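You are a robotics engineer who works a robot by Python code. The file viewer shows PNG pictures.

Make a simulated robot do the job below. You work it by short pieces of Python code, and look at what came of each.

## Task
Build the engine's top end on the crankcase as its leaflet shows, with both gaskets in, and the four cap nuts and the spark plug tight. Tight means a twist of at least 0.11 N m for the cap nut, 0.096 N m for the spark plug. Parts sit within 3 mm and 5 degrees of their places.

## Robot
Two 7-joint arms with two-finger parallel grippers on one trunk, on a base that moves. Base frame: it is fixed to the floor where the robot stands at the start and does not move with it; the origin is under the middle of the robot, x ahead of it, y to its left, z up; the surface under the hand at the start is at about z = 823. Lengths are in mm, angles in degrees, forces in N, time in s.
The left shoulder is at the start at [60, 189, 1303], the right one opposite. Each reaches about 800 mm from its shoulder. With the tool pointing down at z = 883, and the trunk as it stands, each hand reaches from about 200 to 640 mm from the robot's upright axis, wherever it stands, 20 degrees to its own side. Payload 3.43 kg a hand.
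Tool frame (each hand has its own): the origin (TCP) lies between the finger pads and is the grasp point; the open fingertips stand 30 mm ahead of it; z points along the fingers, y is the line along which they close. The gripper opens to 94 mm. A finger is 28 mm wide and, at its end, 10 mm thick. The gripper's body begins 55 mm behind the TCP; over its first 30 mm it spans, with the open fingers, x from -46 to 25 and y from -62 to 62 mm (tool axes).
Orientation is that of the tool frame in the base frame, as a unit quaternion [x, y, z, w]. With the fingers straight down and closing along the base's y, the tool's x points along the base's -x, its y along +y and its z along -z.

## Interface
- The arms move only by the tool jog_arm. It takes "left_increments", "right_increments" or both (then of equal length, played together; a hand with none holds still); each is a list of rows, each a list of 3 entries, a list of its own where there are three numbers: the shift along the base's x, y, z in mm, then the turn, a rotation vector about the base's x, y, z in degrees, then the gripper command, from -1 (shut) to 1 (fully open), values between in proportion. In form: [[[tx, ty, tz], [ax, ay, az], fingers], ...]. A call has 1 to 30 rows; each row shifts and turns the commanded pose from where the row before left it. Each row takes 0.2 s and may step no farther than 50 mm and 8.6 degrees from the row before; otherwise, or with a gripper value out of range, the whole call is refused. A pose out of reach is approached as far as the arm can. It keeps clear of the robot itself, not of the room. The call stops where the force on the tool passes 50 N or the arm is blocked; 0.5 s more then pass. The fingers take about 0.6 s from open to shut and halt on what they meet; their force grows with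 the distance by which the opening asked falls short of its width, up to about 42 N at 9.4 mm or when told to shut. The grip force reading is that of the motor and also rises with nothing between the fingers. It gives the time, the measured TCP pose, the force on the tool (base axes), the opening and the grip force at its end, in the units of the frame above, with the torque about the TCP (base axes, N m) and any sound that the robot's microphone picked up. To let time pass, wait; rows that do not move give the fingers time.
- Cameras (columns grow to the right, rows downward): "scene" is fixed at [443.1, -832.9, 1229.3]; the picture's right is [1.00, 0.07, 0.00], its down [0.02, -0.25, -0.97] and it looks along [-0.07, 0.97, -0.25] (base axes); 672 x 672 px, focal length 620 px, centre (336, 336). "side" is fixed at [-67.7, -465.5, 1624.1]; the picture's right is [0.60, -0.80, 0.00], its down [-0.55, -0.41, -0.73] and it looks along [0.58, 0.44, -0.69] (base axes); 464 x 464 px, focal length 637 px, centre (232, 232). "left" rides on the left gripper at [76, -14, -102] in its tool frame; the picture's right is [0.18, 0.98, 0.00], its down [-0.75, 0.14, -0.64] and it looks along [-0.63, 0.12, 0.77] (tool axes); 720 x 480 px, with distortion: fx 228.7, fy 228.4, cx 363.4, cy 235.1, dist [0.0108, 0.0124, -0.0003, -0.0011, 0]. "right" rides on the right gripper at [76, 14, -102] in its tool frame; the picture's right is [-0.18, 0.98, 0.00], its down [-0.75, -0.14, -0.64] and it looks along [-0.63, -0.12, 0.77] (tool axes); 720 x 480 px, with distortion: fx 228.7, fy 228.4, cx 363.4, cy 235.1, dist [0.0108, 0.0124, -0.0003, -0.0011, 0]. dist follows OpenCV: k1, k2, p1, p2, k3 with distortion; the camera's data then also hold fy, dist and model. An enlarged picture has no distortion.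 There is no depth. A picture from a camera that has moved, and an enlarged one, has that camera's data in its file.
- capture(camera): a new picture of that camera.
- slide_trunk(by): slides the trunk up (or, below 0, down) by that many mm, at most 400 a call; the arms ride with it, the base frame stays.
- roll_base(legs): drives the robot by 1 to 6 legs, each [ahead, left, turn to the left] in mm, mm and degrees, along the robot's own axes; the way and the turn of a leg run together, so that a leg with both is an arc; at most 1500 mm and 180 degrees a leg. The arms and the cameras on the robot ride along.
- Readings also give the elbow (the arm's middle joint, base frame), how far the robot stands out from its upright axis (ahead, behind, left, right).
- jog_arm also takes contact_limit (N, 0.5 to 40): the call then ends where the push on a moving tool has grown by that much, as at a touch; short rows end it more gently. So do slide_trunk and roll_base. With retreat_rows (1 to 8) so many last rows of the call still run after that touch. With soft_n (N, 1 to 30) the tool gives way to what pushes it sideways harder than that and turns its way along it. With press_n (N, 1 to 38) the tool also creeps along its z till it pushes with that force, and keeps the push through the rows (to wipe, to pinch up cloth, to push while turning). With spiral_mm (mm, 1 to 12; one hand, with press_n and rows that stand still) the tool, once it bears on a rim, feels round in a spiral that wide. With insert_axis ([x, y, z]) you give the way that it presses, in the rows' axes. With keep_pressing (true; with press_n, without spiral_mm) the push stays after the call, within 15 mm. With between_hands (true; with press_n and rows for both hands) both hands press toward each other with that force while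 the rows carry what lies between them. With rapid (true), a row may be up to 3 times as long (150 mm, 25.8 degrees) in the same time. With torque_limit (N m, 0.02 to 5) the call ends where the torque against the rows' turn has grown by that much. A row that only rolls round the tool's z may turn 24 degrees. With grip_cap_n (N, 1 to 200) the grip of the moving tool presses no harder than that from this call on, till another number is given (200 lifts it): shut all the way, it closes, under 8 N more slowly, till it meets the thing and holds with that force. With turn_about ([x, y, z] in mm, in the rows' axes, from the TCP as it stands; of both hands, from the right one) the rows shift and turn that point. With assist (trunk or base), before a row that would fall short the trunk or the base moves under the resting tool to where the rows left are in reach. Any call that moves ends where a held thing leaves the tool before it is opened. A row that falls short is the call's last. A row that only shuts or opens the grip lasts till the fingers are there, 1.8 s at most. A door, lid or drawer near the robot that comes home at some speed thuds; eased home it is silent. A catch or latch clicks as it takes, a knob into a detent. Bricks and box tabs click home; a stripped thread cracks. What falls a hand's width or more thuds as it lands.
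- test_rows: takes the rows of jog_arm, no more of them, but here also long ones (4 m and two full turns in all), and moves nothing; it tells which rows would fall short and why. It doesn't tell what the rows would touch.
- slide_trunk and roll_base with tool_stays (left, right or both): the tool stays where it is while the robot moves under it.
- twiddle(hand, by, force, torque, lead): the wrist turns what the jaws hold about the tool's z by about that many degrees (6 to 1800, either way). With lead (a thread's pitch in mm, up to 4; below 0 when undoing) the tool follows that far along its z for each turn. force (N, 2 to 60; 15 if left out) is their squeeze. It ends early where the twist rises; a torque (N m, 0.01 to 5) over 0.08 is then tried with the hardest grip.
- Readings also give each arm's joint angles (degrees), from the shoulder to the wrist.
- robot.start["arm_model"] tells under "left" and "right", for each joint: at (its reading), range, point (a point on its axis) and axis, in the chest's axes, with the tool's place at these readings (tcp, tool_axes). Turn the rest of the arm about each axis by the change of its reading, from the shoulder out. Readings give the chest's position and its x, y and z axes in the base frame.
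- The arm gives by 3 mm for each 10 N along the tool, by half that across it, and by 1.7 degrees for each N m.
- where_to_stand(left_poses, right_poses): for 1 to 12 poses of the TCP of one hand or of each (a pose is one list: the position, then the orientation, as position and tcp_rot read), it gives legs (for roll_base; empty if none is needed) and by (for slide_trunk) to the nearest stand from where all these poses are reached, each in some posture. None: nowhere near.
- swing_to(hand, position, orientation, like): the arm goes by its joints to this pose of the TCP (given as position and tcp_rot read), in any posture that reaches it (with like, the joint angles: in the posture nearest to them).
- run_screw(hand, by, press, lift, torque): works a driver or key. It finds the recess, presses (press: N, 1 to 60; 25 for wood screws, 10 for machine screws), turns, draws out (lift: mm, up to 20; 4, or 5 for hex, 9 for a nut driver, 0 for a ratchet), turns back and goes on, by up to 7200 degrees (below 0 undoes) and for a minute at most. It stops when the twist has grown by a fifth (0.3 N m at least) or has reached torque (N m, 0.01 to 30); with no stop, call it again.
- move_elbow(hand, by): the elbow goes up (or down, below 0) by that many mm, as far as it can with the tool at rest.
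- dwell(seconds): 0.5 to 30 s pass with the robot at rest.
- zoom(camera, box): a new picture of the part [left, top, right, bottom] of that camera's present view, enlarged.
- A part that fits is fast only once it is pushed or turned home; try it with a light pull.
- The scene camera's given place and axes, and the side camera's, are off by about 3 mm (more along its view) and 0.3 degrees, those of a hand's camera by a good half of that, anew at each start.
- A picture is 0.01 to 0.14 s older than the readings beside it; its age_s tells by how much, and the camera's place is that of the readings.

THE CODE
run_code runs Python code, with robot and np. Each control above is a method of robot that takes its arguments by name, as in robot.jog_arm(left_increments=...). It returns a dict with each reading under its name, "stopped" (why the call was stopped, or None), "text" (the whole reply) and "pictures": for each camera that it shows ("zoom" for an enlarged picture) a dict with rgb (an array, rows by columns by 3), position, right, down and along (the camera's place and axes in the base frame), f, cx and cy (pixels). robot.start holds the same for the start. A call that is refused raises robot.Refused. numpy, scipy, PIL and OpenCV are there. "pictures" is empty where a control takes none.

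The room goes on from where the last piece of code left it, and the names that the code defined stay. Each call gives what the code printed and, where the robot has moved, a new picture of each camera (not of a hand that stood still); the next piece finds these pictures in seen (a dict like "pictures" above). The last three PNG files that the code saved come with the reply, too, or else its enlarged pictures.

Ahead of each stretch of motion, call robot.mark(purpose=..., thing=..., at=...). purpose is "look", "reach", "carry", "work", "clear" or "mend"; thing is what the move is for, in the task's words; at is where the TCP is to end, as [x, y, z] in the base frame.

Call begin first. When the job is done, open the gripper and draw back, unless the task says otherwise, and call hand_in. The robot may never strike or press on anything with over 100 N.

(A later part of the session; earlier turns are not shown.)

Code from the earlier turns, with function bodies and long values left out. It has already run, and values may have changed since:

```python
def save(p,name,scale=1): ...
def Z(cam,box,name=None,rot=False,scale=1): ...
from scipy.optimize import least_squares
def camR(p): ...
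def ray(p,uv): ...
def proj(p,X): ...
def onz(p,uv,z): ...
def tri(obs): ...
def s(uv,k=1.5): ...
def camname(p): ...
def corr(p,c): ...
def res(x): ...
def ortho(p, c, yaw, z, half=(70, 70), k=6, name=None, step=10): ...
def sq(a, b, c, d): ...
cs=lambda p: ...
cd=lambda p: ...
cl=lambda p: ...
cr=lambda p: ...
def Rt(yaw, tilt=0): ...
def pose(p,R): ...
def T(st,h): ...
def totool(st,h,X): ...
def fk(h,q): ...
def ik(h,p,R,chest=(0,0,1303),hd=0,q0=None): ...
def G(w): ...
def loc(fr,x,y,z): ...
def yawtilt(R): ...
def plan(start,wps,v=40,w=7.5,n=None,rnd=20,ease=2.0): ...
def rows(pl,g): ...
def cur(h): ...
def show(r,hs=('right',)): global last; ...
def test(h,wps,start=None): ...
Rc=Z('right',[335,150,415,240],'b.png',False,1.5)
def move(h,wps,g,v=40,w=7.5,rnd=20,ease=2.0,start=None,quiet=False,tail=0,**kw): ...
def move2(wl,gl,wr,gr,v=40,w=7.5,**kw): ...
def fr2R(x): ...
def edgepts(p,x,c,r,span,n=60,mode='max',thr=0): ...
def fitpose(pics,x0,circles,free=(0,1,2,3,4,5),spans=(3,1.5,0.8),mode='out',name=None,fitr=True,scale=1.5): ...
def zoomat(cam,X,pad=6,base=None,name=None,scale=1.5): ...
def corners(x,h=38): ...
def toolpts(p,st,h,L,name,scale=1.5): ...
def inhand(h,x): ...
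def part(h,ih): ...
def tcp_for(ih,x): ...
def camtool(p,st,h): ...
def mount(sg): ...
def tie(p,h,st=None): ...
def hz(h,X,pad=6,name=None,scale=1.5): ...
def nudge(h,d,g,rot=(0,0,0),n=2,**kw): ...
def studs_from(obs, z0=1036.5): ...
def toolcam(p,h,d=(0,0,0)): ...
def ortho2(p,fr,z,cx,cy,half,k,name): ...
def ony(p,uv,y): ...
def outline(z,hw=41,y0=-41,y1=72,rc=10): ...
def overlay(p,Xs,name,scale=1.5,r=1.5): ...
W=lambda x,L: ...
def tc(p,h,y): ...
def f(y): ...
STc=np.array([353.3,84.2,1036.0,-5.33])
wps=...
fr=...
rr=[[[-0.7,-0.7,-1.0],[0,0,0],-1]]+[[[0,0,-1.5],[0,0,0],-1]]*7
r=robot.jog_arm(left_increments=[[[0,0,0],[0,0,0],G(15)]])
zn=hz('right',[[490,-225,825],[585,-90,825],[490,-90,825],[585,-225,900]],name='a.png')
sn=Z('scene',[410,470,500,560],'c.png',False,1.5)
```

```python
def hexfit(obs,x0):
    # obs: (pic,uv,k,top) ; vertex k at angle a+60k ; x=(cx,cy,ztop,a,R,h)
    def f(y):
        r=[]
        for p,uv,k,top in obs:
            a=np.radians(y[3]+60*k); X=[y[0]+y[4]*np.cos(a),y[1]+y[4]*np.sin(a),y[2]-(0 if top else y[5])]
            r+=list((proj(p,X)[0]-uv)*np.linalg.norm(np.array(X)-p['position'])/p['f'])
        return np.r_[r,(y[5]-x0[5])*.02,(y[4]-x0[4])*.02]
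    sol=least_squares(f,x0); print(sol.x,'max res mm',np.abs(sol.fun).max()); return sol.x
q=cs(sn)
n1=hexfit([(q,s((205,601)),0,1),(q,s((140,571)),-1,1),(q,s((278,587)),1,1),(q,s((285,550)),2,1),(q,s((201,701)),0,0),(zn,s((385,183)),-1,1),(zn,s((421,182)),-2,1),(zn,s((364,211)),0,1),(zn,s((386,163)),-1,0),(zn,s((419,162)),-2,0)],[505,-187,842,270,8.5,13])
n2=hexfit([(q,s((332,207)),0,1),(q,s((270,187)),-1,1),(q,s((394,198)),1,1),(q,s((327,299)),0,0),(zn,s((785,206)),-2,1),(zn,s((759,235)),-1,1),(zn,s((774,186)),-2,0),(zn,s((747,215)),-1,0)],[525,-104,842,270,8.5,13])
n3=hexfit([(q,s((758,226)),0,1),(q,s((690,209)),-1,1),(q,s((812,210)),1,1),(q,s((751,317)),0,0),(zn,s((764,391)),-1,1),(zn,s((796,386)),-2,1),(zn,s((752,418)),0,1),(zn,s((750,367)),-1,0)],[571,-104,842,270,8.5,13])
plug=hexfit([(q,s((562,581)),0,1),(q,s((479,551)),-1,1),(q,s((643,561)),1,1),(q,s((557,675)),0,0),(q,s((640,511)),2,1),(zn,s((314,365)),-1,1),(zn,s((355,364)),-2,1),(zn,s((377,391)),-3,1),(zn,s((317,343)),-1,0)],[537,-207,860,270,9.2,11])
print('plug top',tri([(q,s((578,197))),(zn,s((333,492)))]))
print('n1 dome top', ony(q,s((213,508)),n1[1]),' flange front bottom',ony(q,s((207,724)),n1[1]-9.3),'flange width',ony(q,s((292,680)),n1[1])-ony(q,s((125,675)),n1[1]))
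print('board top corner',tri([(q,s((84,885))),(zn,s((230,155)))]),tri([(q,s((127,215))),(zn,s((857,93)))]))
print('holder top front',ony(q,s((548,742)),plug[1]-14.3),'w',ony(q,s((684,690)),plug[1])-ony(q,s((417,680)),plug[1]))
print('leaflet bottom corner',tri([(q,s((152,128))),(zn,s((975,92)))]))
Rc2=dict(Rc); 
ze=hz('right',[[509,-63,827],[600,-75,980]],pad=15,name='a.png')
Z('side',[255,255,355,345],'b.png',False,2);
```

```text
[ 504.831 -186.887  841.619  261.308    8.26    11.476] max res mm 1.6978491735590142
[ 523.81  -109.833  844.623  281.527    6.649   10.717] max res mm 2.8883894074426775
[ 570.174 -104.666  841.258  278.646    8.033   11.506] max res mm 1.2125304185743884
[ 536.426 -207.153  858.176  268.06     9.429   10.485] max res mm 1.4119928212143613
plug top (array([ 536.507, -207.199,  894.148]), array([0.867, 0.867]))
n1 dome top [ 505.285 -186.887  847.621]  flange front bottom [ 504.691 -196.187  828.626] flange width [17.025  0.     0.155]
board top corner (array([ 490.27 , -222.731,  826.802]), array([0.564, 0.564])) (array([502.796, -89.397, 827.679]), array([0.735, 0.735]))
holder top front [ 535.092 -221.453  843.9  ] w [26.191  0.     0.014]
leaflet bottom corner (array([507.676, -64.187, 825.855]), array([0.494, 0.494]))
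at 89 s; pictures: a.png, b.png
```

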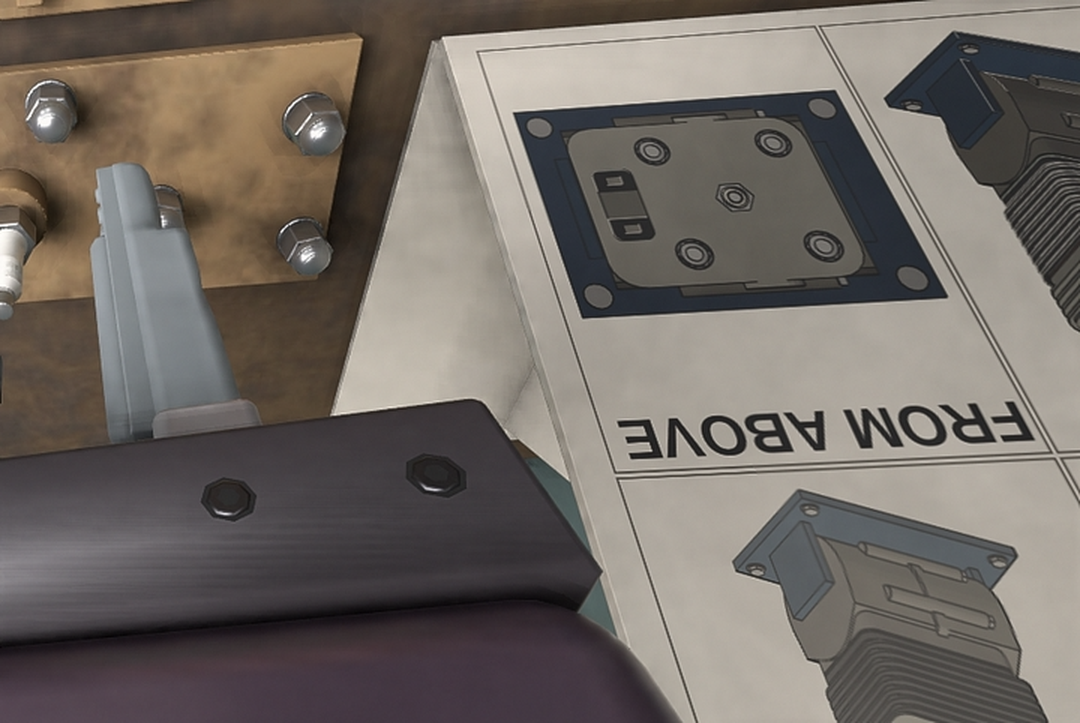

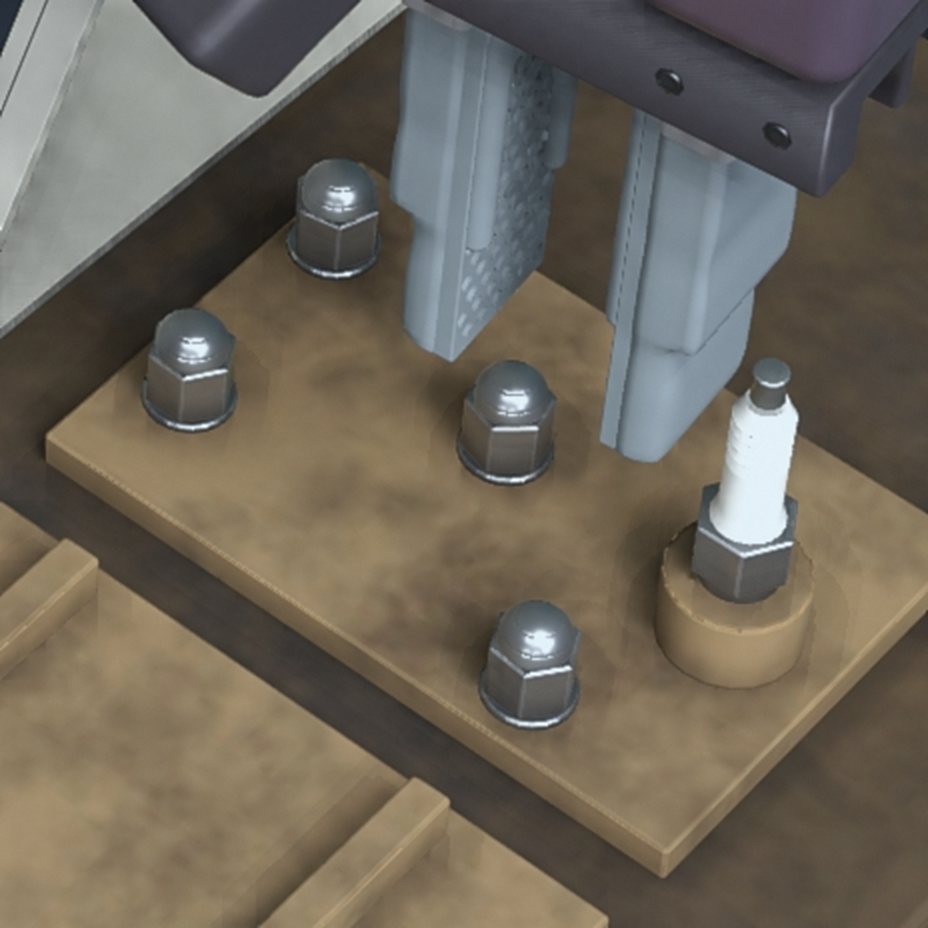

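```python
def nutwire(c,z0,a,R=7.5,h=13.8,fl=8.5):
    o=[]
    for k in range(6):
        A=np.array([np.cos(np.radians(a+60*k)),np.sin(np.radians(a+60*k))])*R; B=np.array([np.cos(np.radians(a+60*k+60)),np.sin(np.radians(a+60*k+60))])*R
        for t in np.linspace(0,1,5)[:-1]: o.append([*(c+A+(B-A)*t),z0+h])
        for t in np.linspace(0.15,1,5): o.append([*(c+A),z0+h*t])
    for t in np.linspace(0,2*np.pi,30): o.append([c[0]+fl*np.cos(t),c[1]+fl*np.sin(t),z0+0.8])
    return np.array(o)
def hex1(p,vs,ztop,R=7.5,x0=None):
    # vs: [(uv,k)] top vertices from one picture
    Q=[(onz(p,uv,ztop)[:2],k) for uv,k in vs]
    def f(y): return np.concatenate([X-y[:2]-R*np.array([np.cos(np.radians(y[2]+60*k)),np.sin(np.radians(y[2]+60*k))]) for X,k in Q])
    sol=least_squares(f,x0 or [*Q[0][0],270]); print('hex',sol.x,'res',np.abs(sol.fun).max()); return sol.x
z1=hz('right',[[505,-187,826],[505,-187,846]],pad=14)
h1=hex1(zn,[(s((385,183)),-1),(s((421,182)),-2),(s((364,211)),0),(s((439,210)),-3)],840)
overlay(z1,[nutwire(h1[:2],826.2,h1[2])],'a.png')
```

```text
hex [ 504.221 -187.29   259.309] res 0.5955406118709723
at 89 s; pictures: a.png
```

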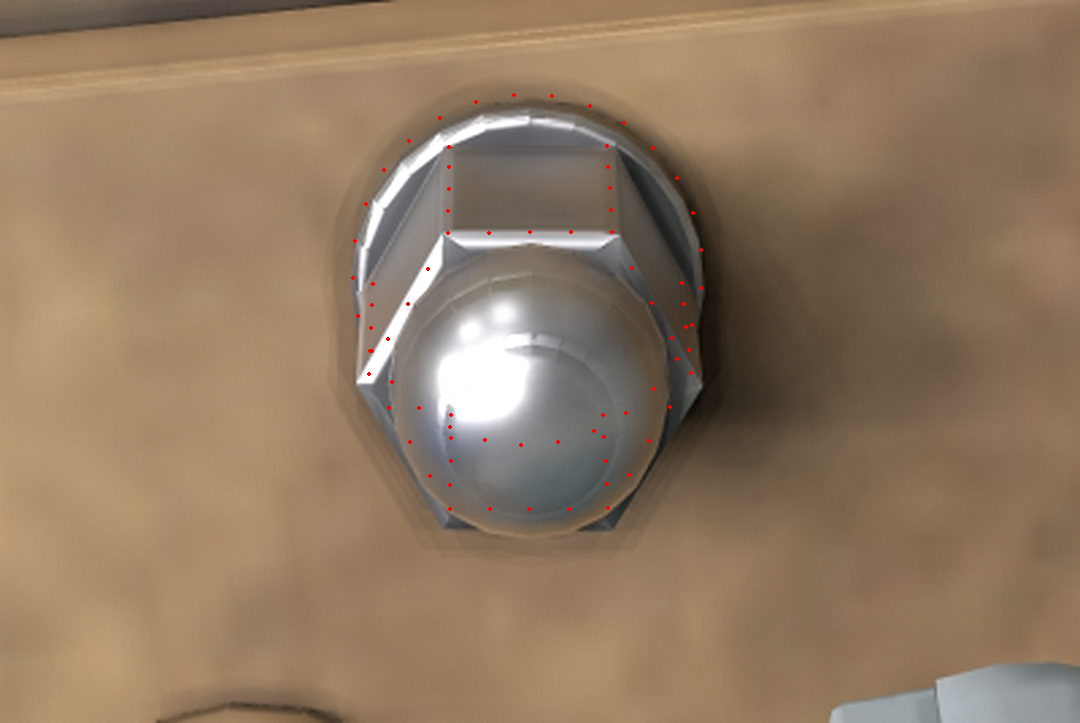

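```python
h1=hex1(z1,[(s((443,235)),-1),(s((619,235)),-2),(s((357,384)),0),(s((703,385)),-3),(s((444,528)),1),(s((616,528)),2)],840,R=8.08)
p0,R0=cur('left')
wl=[(p0+[0,0,52],R0),(np.array([365,90,1110.]),Rt(-170)),(np.array([400,315,1130.]),Rt(-120))]
Rn=Rt(h1[2]-120); pn=np.array([h1[0],h1[1],826.2+5+30])
wr=[(pn+[0,0,26],Rn)]
n=max(len(plan(cur('right'),wr,36,8.2)),len(plan(cur('left'),wl,30,7.5,rnd=10))); print(n)
a=rows(plan(cur('left'),wl,30,7.5,n=n,rnd=10),G(15)); b=rows(plan(cur('right'),wr,36,8.2,n=n),G(24))
print(np.cumsum([q[0] for q in a],0)[:6]); t=robot.test_rows(left_increments=a,right_increments=b)['text']; print(t)
assert 'every' in t
robot.mark(purpose='reach',thing='first cap nut',at=[float(v) for v in pn])
r=robot.jog_arm(left_increments=a,right_increments=b); show(r,('left','right'))
z1=hz('right',[[*h1[:2],826],[*h1[:2],846]],pad=22); overlay(z1,[nutwire(h1[:2],826.2,h1[2],8.08)],'a.png')
```

```text
hex [ 504.745 -187.361  259.172] res 0.09441129919477032
20
[[ 0.    -0.     5.024]
 [ 0.     0.002 20.097]
 [ 0.145  0.541 39.784]
 [ 2.337  8.697 53.68 ]
 [ 7.031 26.167 60.494]
 [12.006 44.68  66.515]]
every row is in reach
t 94.3 stopped: None
left [ 401.2  314.8 1128.7] yaw -120.00 tilt [0.512 0.031 0.   ] F [-0.6, -0.4, -0.8] Tq [-0.01, -0.01, -0.01] gap 14.7 grip 0.0 q [6.4, 22.4, 26.0, 95.3, -0.5, 36.5, -136.2]
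right [ 504.6 -186.3  887.1] yaw 139.40 tilt [ 0.135 -0.294 -0.   ] F [-0.6, -0.7, 1.1] Tq [-0.05, -0.01, 0.0] gap 23.5 grip 0.0 q [12.8, 72.5, 7.3, 86.5, 1.2, 13.8, -143.2]
at 94 s; pictures: scene, right, left, side, a.png
```

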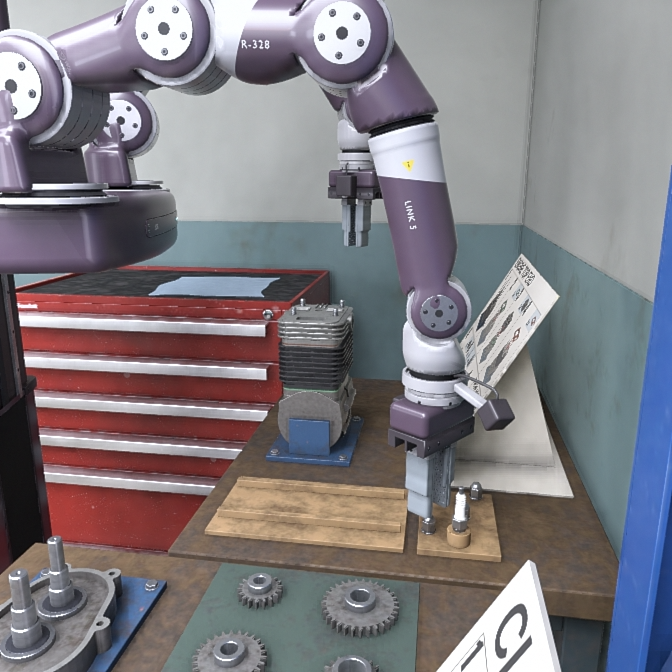

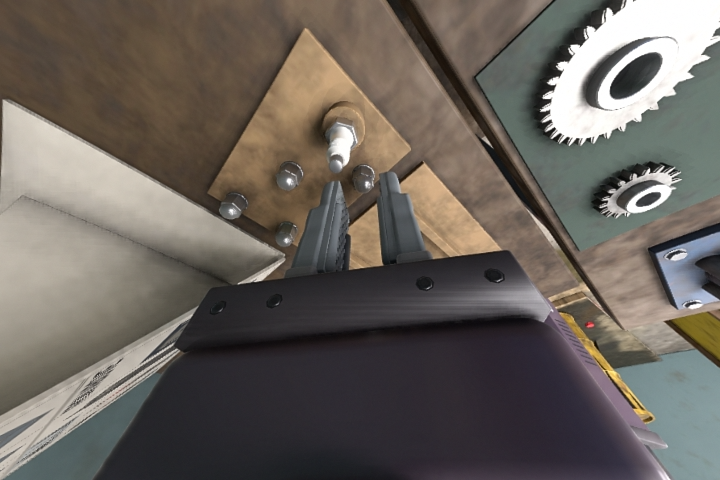

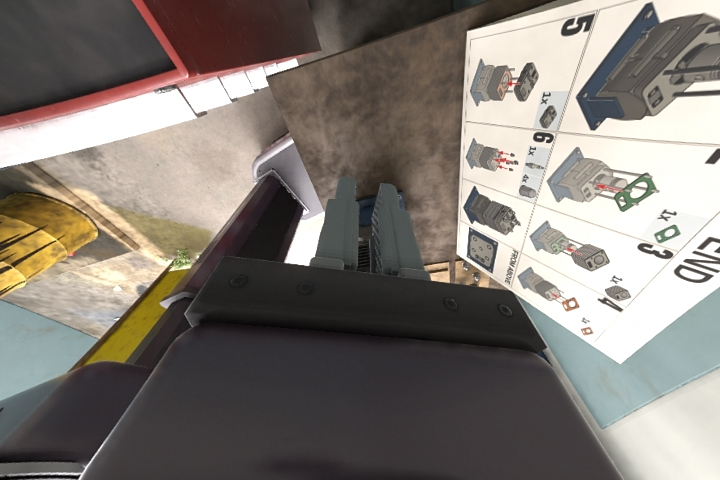

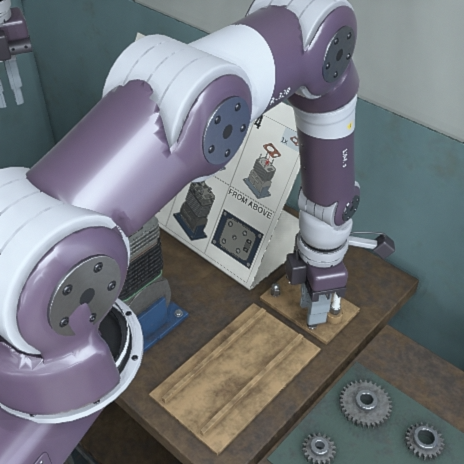

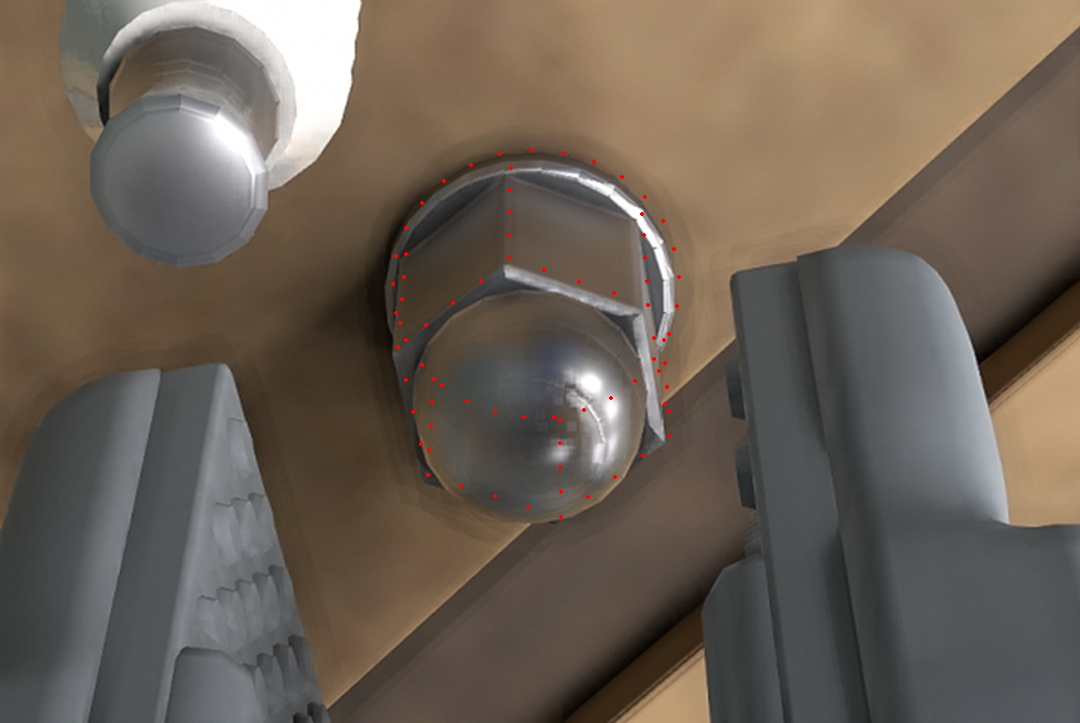

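```python
def hexfree(p,vs,x0,R=8.08):
    def f(y): return np.concatenate([proj(p,[y[0]+R*np.cos(np.radians(y[3]+60*k)),y[1]+R*np.sin(np.radians(y[3]+60*k)),y[2]])[0]-uv for uv,k in vs])
    sol=least_squares(f,x0); print('hexfree',sol.x,'res px',np.abs(sol.fun).max()); return sol.x
def autok(p,uvs,c,z,a0):
    o=[]
    for uv in uvs:
        X=onz(p,s(uv),z)[:2]-c[:2]; o.append((s(uv),int(np.round((np.degrees(np.arctan2(X[1],X[0]))-a0)/60))))
    return o
vs=autok(z1,[(505,265),(640,313),(664,440),(392,355),(424,481),(555,523)],h1,840,h1[2])
hexfree(z1,vs,[*h1[:2],840,h1[2]]); h1=hex1(z1,vs,840,8.08,list(h1))
zn2=hz('right',[[525,-104,826],[571,-105,846],[546,-156,846],[546,-156,826]],pad=16,name='b.png')
Rn=Rt(h1[2]-120); pn=np.array([h1[0],h1[1],826.2+5+30])
r=move('right',[(np.r_[pn[:2],pn[2]+16],Rn),(pn,Rn)],G(24),v=8,ease=1.0,rnd=3,contact_limit=4)
z1=hz('right',[[*h1[:2],826],[*h1[:2],846]],pad=22); overlay(z1,[nutwire(cur('right')[0][:2],cur('right')[0][2]-35,h1[2],8.08)],'a.png')
```

```text
hexfree [ 504.425 -186.441  839.012  259.321] res px 1.368078861185495
hex [ 504.746 -186.843  259.345] res 0.14168931809297458
t 95.9 stopped: None
right [ 504.7 -188.2  860.3] yaw 139.51 tilt [0.04  0.108 0.   ] F [-0.6, -1.1, -1.0] Tq [0.01, -0.01, -0.04] gap 23.5 grip 0.0 q [12.7, 77.0, 7.5, 82.6, -0.7, 12.6, -141.3]
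at 96 s; pictures: scene, right, side, b.png, a.png
```

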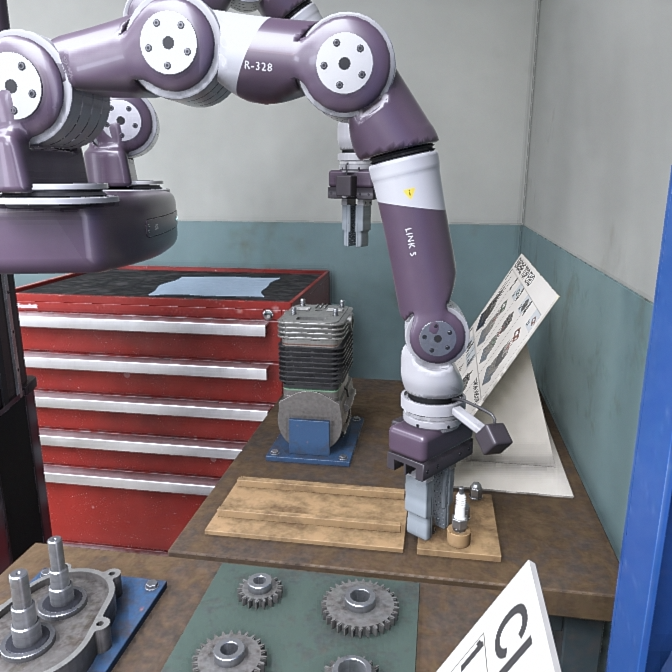

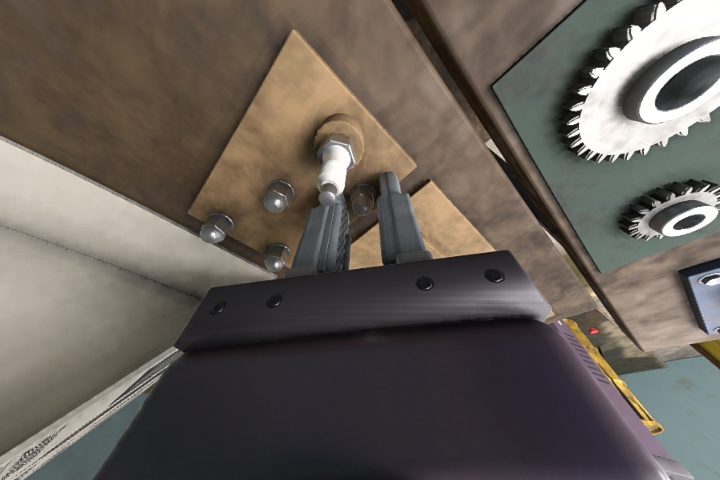

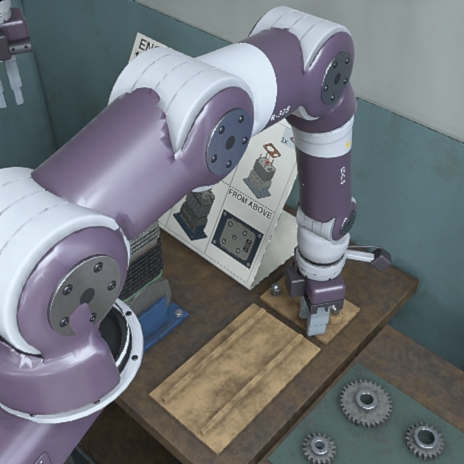

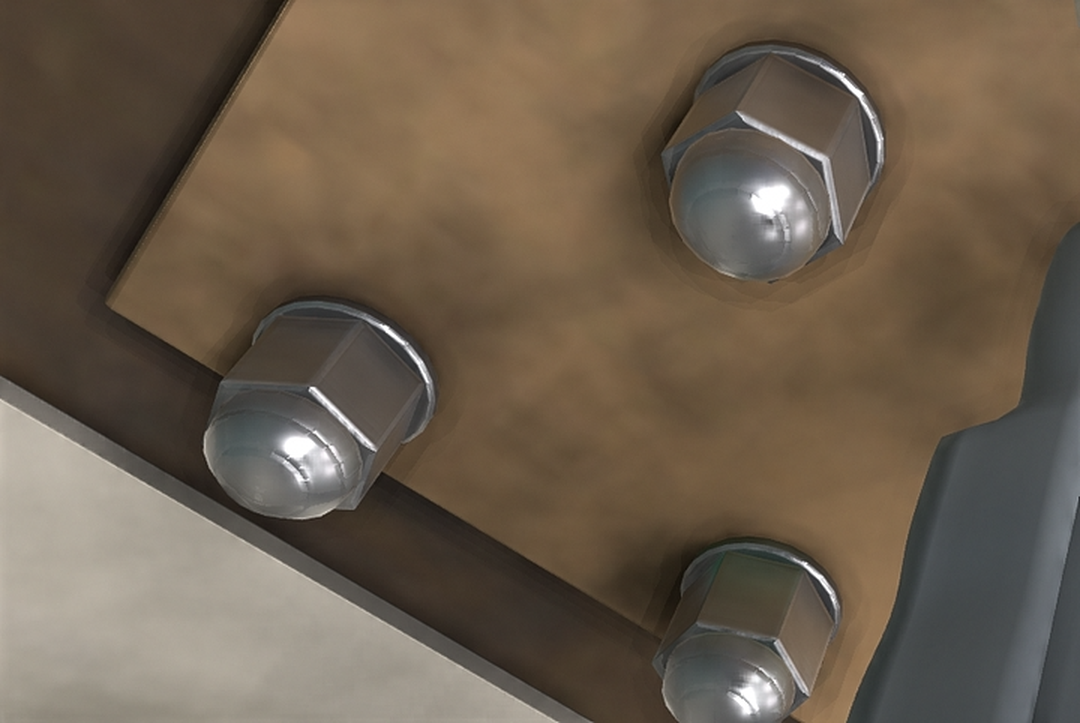

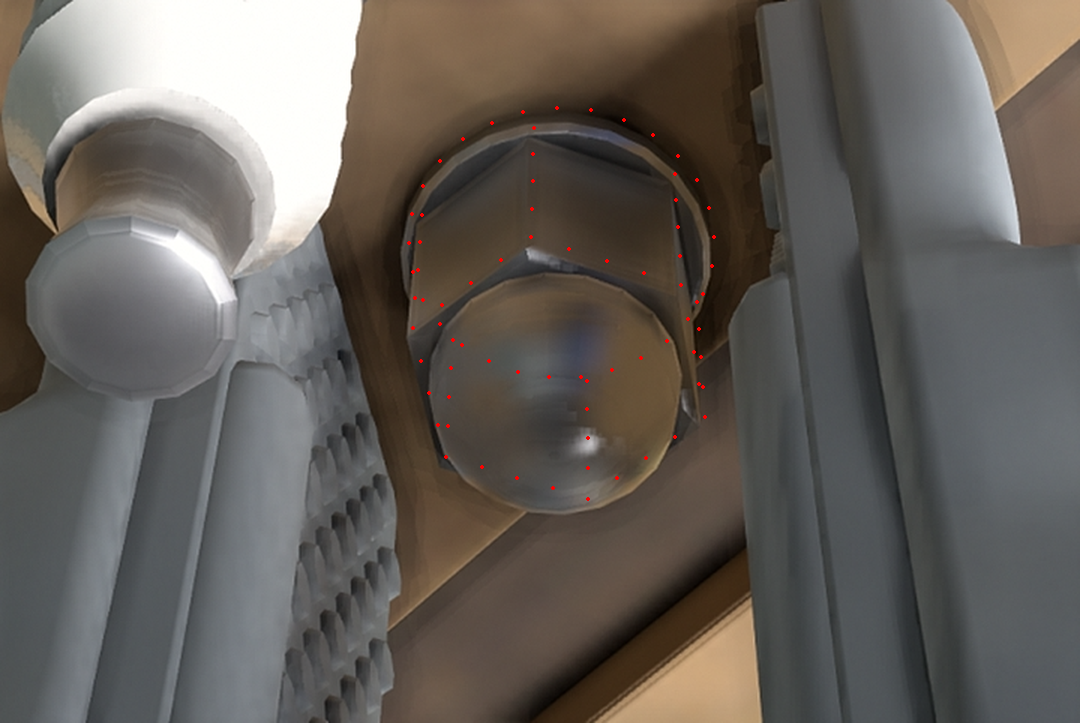

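```python
def nuts_from(p,d):
    out={}
    for k,(uvs,c) in d.items():
        X=onz(p,s(uvs[0]),840)[:2]-np.array(c); a0=np.degrees(np.arctan2(X[1],X[0]))
        out[k]=hex1(p,autok(p,uvs,np.array(c),840,a0),840,8.08,[*c,a0])
    return out
NP=nuts_from(zn2,{'n4':([(738,111),(828,156),(842,243),(663,154)],(546.5,-156)),'n3':([(312,386),(221,381),(377,450),(354,509)],(570.5,-104.6)),'n2':([(779,640),(696,623),(811,696),(654,663)],(525,-104))})
r=robot.jog_arm(right_increments=[[[0,0,0],[0,0,0],-1]],grip_cap_n=18); show(r)
assert 11.5<r['right_finger_gap']<15
STc=np.array([353.0,84.2,1035.5,-5.33]); fr=(STc,STc[3])
def to_stud(l,yaw=175,h=41,first=45):
    p0,R0=cur('right'); pt=loc(fr,*l,STc[2]+h)
    mid=np.array([pt[0]+40,-35,pt[2]+12]); y0=yawtilt(R0)[0]
    if y0<-120: y0+=360
    wps=[(p0+[0,0,first],R0),((p0+[0,0,first]+mid)/2+[0,0,25],Rt(y0+(yaw-y0)*.45)),(mid,Rt(y0+(yaw-y0)*.8)),(pt+[2,-8,8],Rt(yaw)),(pt,Rt(yaw))]
    return wps,pt
wps,pt=to_stud((31,-31))
robot.mark(purpose='carry',thing='first cap nut onto its stud',at=[float(pt[0]),float(pt[1]),float(pt[2]-8)])
r=move('right',wps,-1,v=38,w=8,rnd=14)
def nutlook(l):
    p,R=cur('right')
    zq=hz('right',[p+[0,0,-20],loc(fr,*l,1025)],pad=16,name='a.png')
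    zw=hz('right',[loc(fr,a,b,1025) for a in (-45,45) for b in (-72,45)])
    sq_=zoomat('scene',[p+[-22,0,-15],p+[22,0,-58]],pad=2,name='b.png')
    return zq,zw,sq_
zq,zw,sq_=nutlook((31,-31)); save(zw,'c.png',1.5)
```

```text
hex [ 547.929 -155.073  -52.707] res 0.1662473762497978
hex [ 570.473 -104.203  -84.912] res 0.12063891419395212
hex [ 524.487 -103.515  -97.546] res 0.1675888381066697
t 96.6 stopped: None
right [ 504.5 -187.8  860.2] yaw 139.50 tilt [-0.108  0.04  -0.   ] F [-0.4, -0.2, -0.3] Tq [-0.01, 0.03, -0.02] gap 15.1 grip 15.1 q [12.6, 77.0, 7.5, 82.5, -0.7, 12.8, -141.2]
Traceback (most recent call last):
  File "code63", line 10, in <module>
    assert 11.5<r['right_finger_gap']<15
           ^^^^^^^^^^^^^^^^^^^^^^^^^^^^^
AssertionError
at 97 s; pictures: scene, right, side
```

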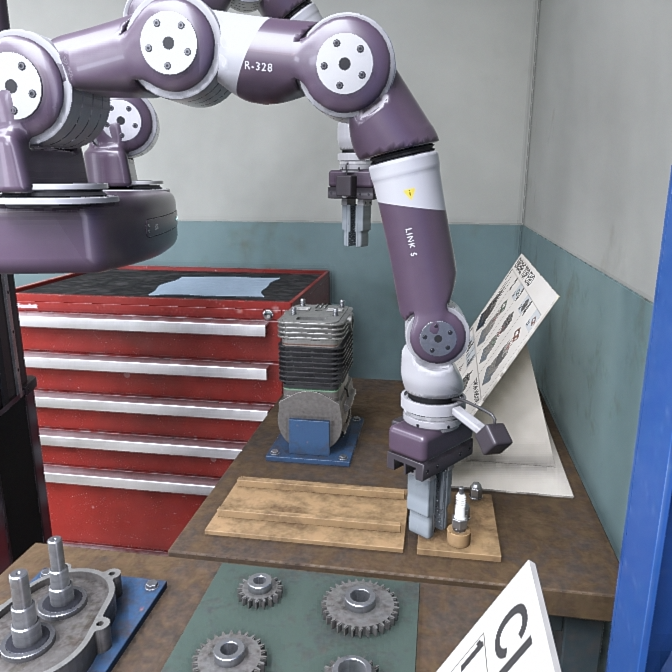

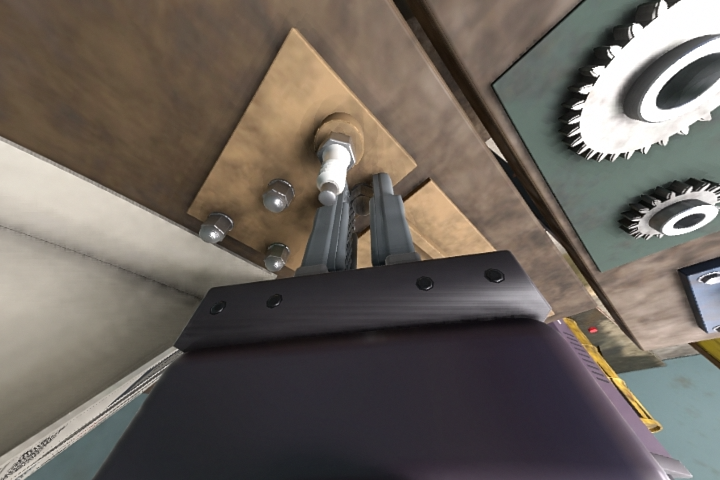

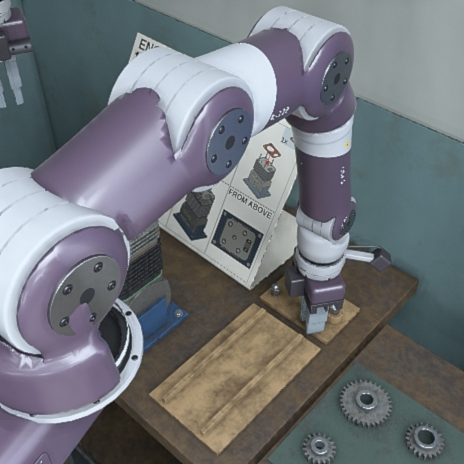

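```python
z1=hz('right',[[*h1[:2],826],[*h1[:2],846]],pad=22); overlay(z1,[nutwire(cur('right')[0][:2],cur('right')[0][2]-35,h1[2],8.08)],'a.png')
zoomat('scene',[[480,-187,820],[530,-187,865]],name='b.png');
```

```text
at 97 s; pictures: a.png, b.png
```

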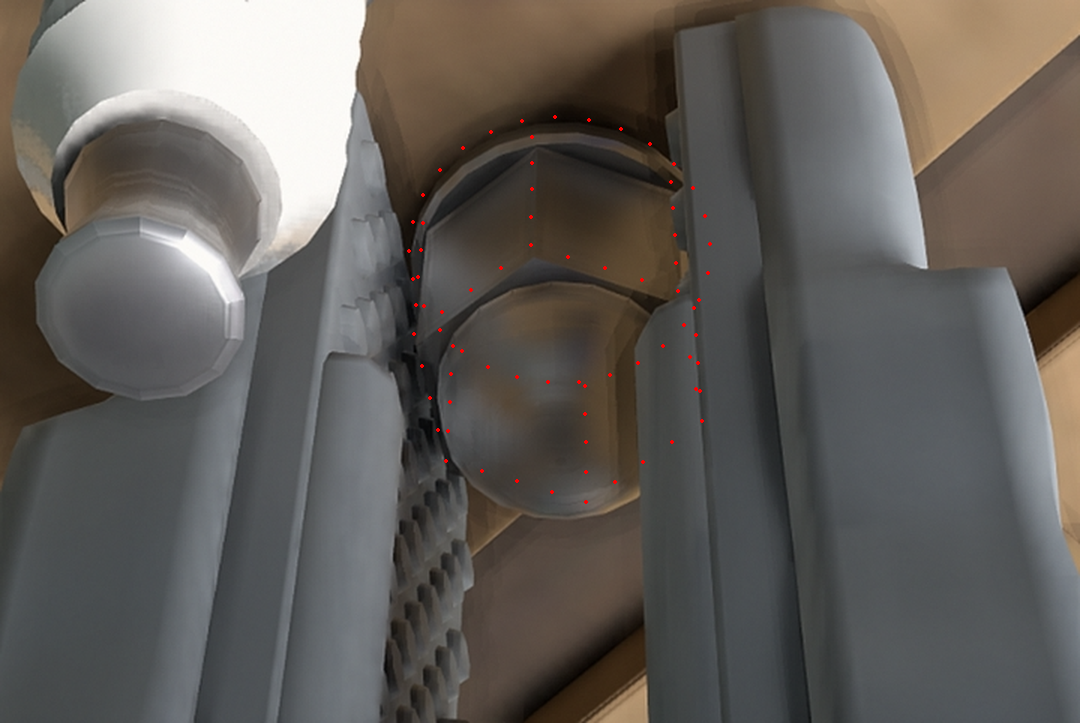

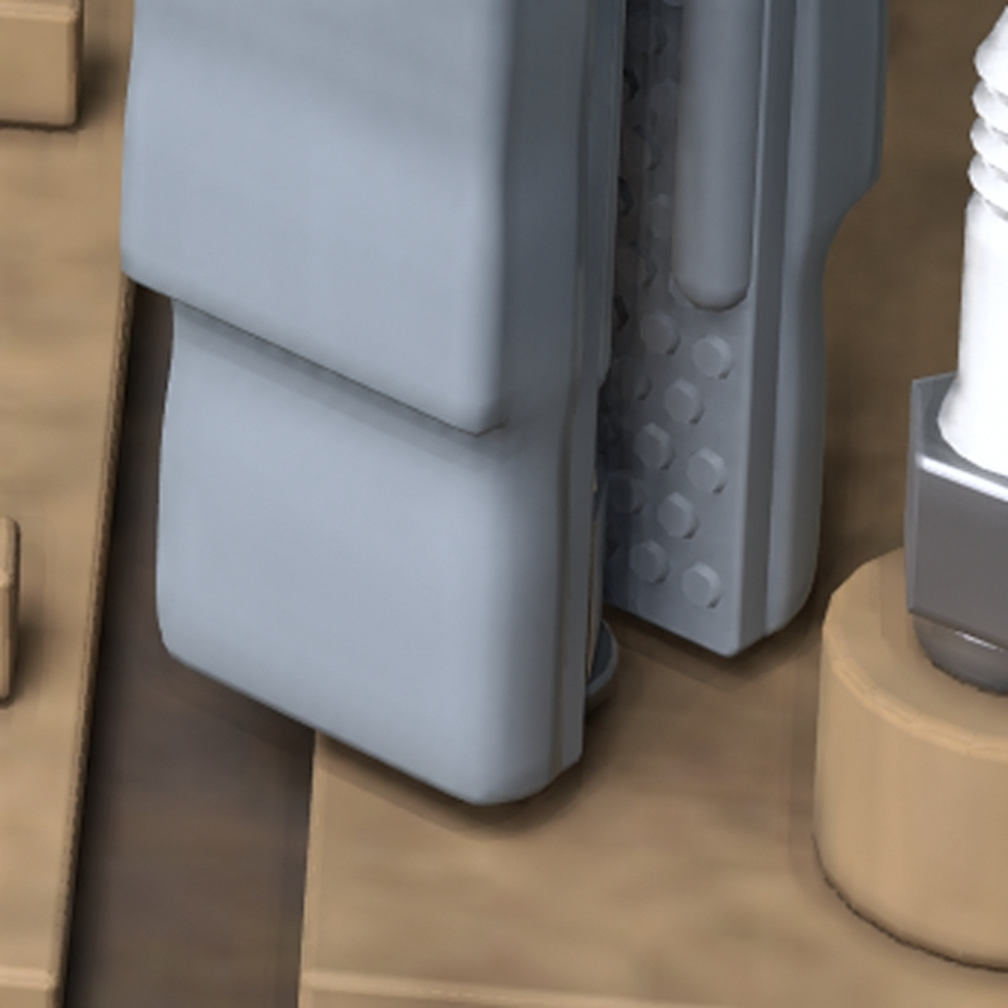

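```python
STc=np.array([353.0,84.2,1035.5,-5.33]); fr=(STc,STc[3])
def to_stud(l,yaw=175,h=41,first=45):
    p0,R0=cur('right'); pt=loc(fr,*l,STc[2]+h)
    mid=np.array([pt[0]+40,-35,pt[2]+12]); y0=yawtilt(R0)[0]
    if y0<-120: y0+=360
    wps=[(p0+[0,0,first],R0),((p0+[0,0,first]+mid)/2+[0,0,25],Rt(y0+(yaw-y0)*.45)),(mid,Rt(y0+(yaw-y0)*.8)),(pt+[2,-8,8],Rt(yaw)),(pt,Rt(yaw))]
    return wps,pt
wps,pt=to_stud((31,-31))
robot.mark(purpose='carry',thing='first cap nut onto its stud',at=[float(pt[0]),float(pt[1]),float(pt[2]-8)])
r=move('right',wps,-1,v=38,w=8,rnd=14)
def nutlook(l):
    p,R=cur('right')
    zq=hz('right',[p+[0,0,-20],loc(fr,*l,1025)],pad=16,name='a.png')
    zw=hz('right',[loc(fr,a,b,1025) for a in (-45,45) for b in (-72,45)])
    sq_=zoomat('scene',[p+[-22,0,-15],p+[22,0,-58]],pad=2,name='b.png')
    return zq,zw,sq_
zq,zw,sq_=nutlook((31,-31)); save(zw,'c.png',1.5)
```

```text
t 99.7 stopped: None
right [ 382.1   51.6 1078. ] yaw 174.84 tilt [0.12  0.109 0.   ] F [-0.4, -0.1, 0.1] Tq [0.01, 0.01, -0.01] gap 15.0 grip 14.1 q [-27.2, 35.8, 9.1, 113.6, -0.1, 21.2, -137.3]
at 100 s; pictures: scene, right, side, a.png, b.png, c.png
```

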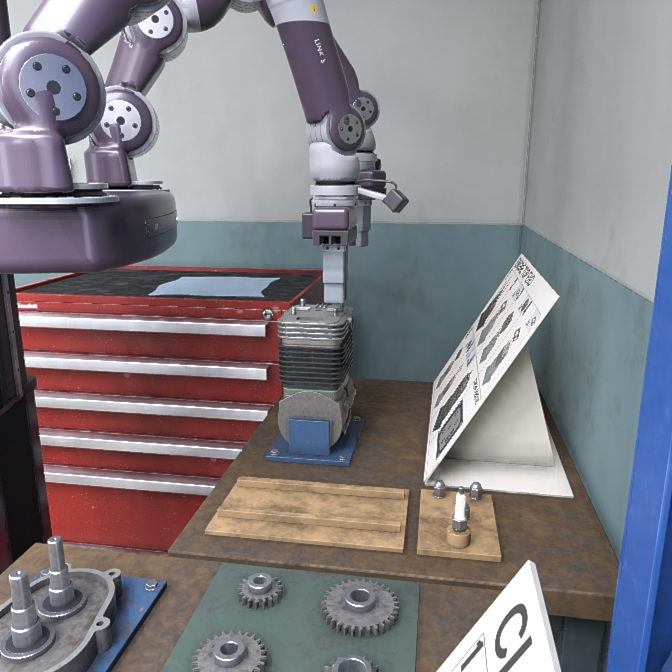

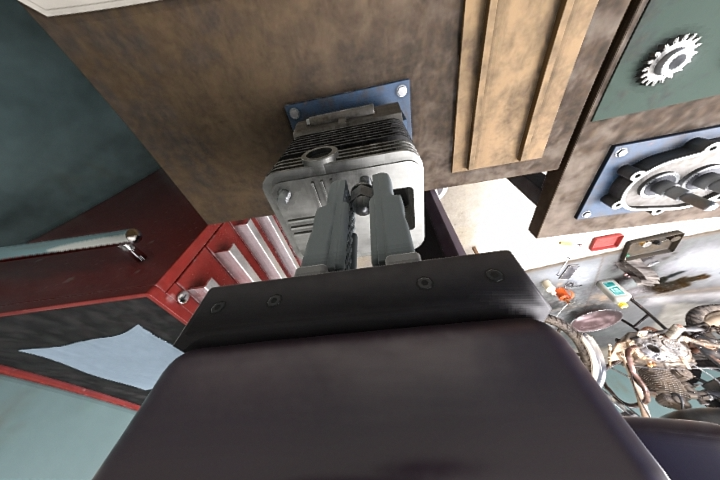

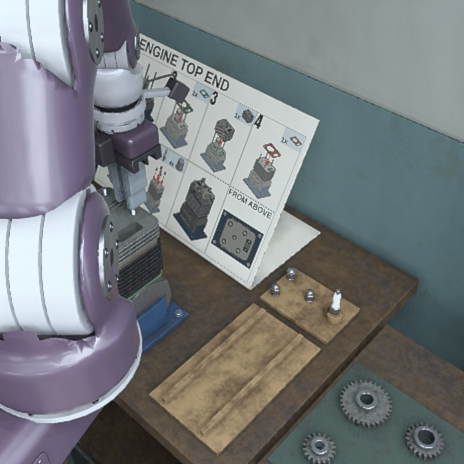

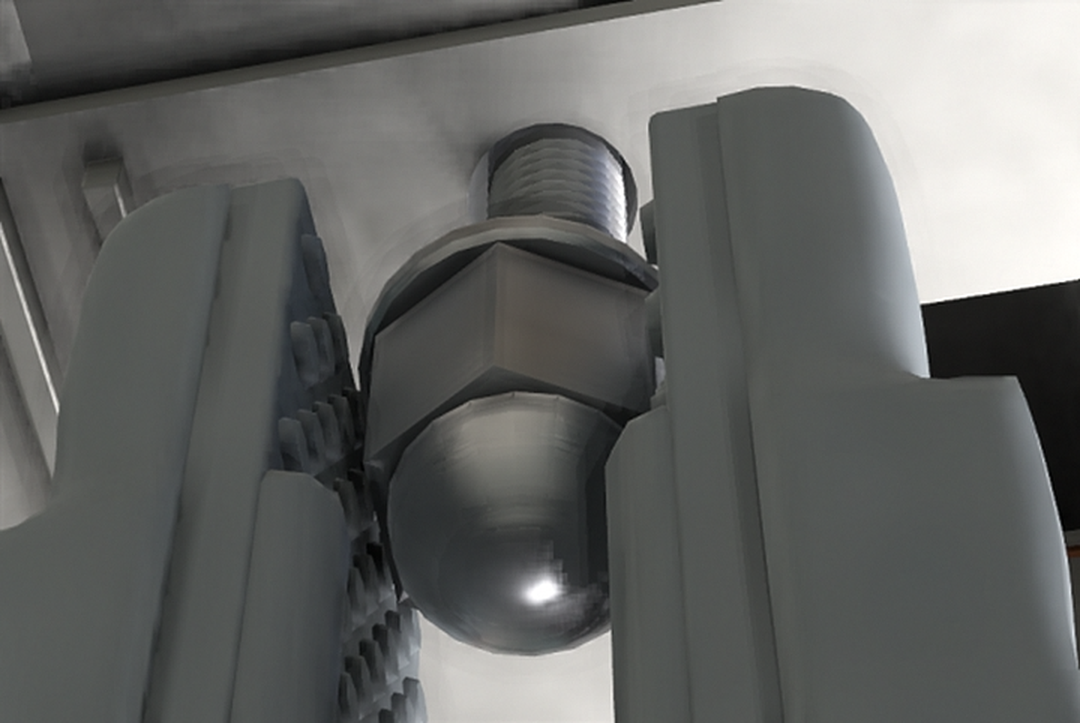

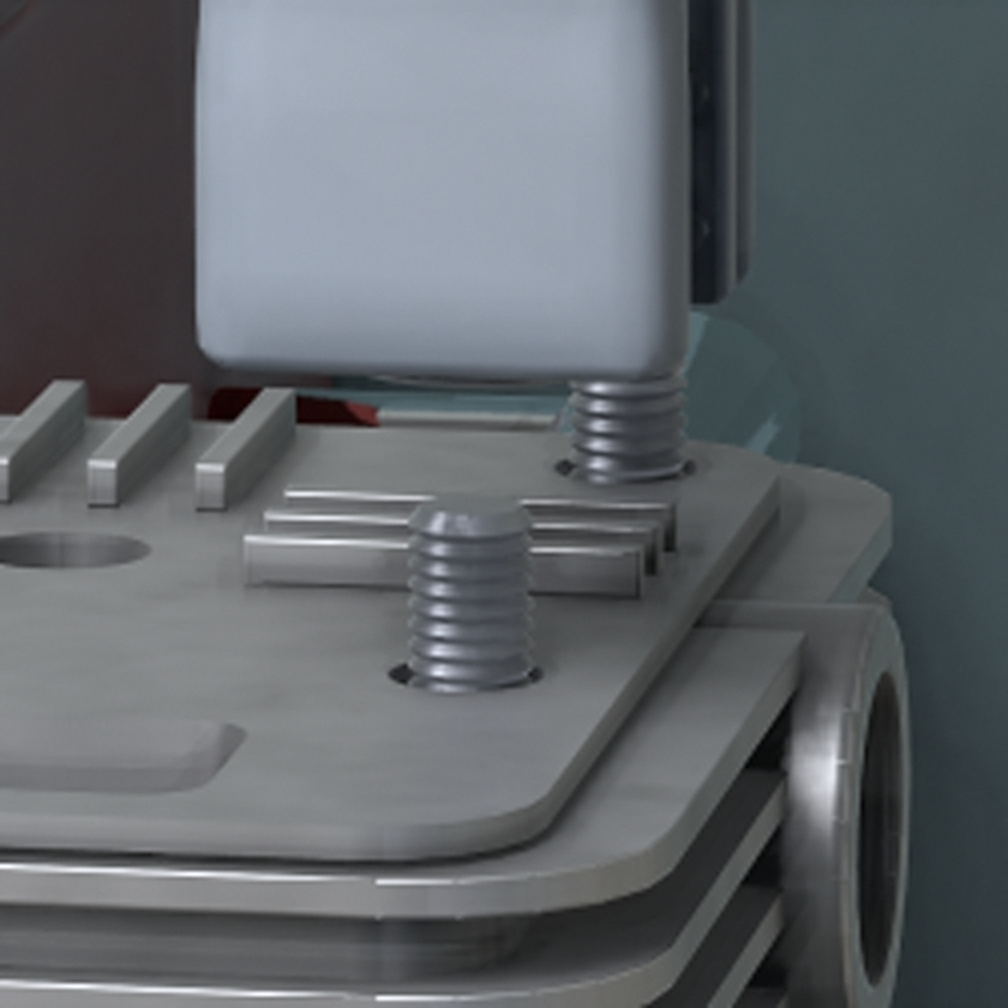

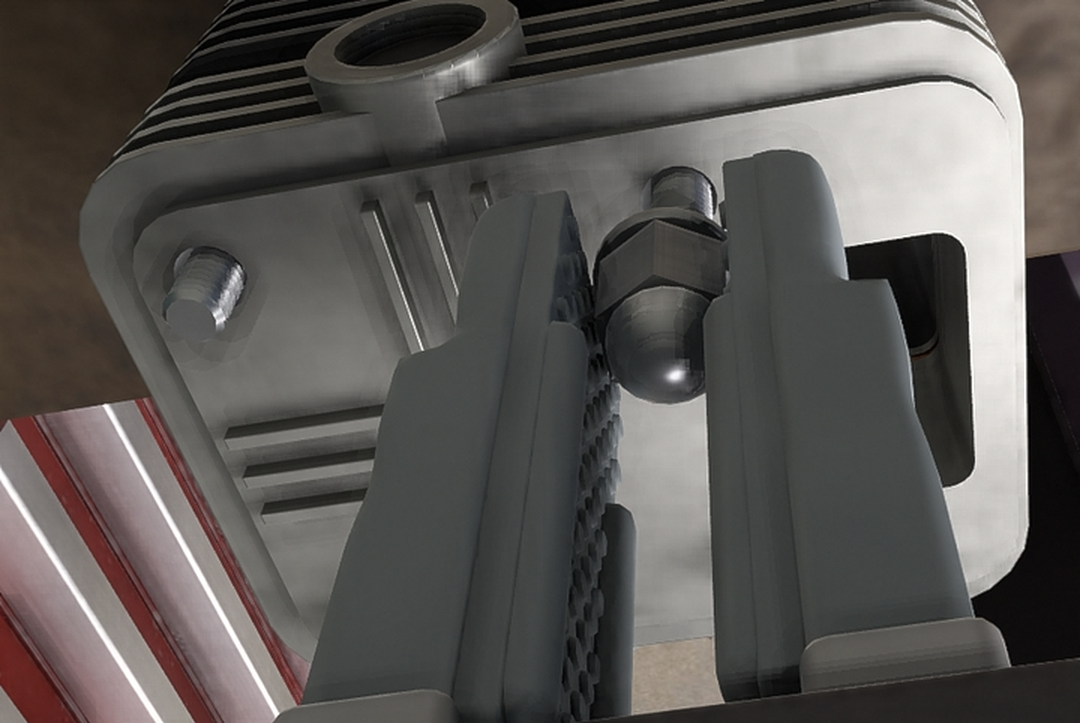

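```python
def nut_inhand(p,ft,fb,lt,lb,rb=None,R=8.08,h=11.6):
    pp_,Rr=cur('right')
    def V(y,k,top): 
        a=np.radians(y[3]+60*k); return pp_+Rr.apply([y[0]+R*np.cos(a),y[1]+R*np.sin(a),y[2]+(0 if top else y[4])])
    O=[(ft,0,1),(fb,0,0),(lt,-1,1),(lb,-1,0)]+([(rb,1,0)] if rb else [])
    def f(y): return np.r_[np.concatenate([proj(p,V(y,k,t))[0]-s(uv) for uv,k,t in O]),(y[2]-21)*1.0,y[1]*3]
    sol=least_squares(f,[0,0,21,0,h]); print('nut in tool',sol.x,'res',np.abs(sol.fun).max()); return sol.x
ni=nut_inhand(zq,(494,365),(498,243),(366,462),(376,338),(648,291))
def circ(p,uvs,z,r=None):
    Q=np.array([onz(p,s(u),z)[:2] for u in uvs])
    f=lambda y: np.linalg.norm(Q-y[:2],axis=1)-(r or y[2])
    sol=least_squares(f,[*Q.mean(0),4.]); return sol.x,np.abs(sol.fun).max()
for z in (1023.5,1024.5):
    print(z,circ(zq,[(470,200),(478,165),(498,139),(545,123),(590,131),(622,157),(636,185),(634,212)],z),circ(zw,[(172,268),(182,252),(205,246),(230,253),(244,272),(243,290)],z), onz(zw,s((189,319)),z+11.3))
print(loc(fr,31,-31,0),loc(fr,31,31,0),cur('right')[0])
q=cs(sq_); print('scene stud',ony(q,s((470,560)),50.4),'nut',ony(q,s((463,386)),51.6-8.3),'finger',ony(q,s((443,330)),51.6-17))
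```

```text
nut in tool [-1.022 -0.03  21.677 -0.064 11.955] res 1.011992440746269
1023.5 (array([380.58 ,  50.52 ,   4.704]), np.float64(0.09048683313036943)) (array([386.812, 112.938,   4.642]), np.float64(0.21008103821556734)) [ 387.064  112.312 1034.8  ]
1024.5 (array([381.064,  50.389,   4.674]), np.float64(0.08990684036654617)) (array([387.256, 112.407,   4.612]), np.float64(0.20873448378041193)) [ 387.54   111.744 1035.8  ]
[380.986  50.454   0.   ] [386.746 112.186   0.   ] [ 382.1   51.6 1078. ]
scene stud [ 381.764   50.4   1033.57 ] nut [ 381.837   43.3   1045.734] finger [ 381.259   34.6   1050.869]
at 100 s; pictures: none, as the robot has not moved
```

```python
rr=[[[0.0,-1.2,-3],[0,0,0],-1]]+[[[0,0,-1.5],[0,0,0],-1]]*9
r=robot.jog_arm(right_increments=rr,contact_limit=3); show(r); print(r['text'][-600:])
zq,zw,sq_=nutlook((31,-31))
```

```text
t 102.1 stopped: stopped in row 10 (right hand): the force on the tool changed by as much as was asked; the commanded pose now lies on the row's line, as far along as the tool got
right [ 380.2   49.3 1065.3] yaw 174.73 tilt [0.005 0.114 0.   ] F [0.7, -2.5, -0.1] Tq [-0.04, 0.0, 0.02] gap 15.0 grip 14.9 q [-27.2, 37.5, 10.1, 113.0, -0.3, 19.2, -137.1]
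 14.9
right_joint angles: [-27.2, 37.5, 10.1, 113.0, -0.3, 19.2, -137.1]
right_elbow: [280.5, -24.9, 1514.0]
right joints allow a turn about the tool's z of: [310.0, -30.0]
trunk travel left (down, up): [-878.0, 112.0]
robot x, y, heading: [0.8, 2.8, 10.2]
stands out: [510.0, 253.0, 328.0, 277.0]
chest position: [1.0, 5.8, 1305.9]
chest axes: [[0.9844, 0.176, -0.0018], [-0.176, 0.9844, -0.0003], [0.0017, 0.0007, 1.0]]
stops so far: 1
stopped in row 10 (right hand): the force on the tool changed by as much as was asked; the commanded pose now lies on the row's line, as far along as the tool got
at 102 s; pictures: scene, right, side, a.png, b.png
```

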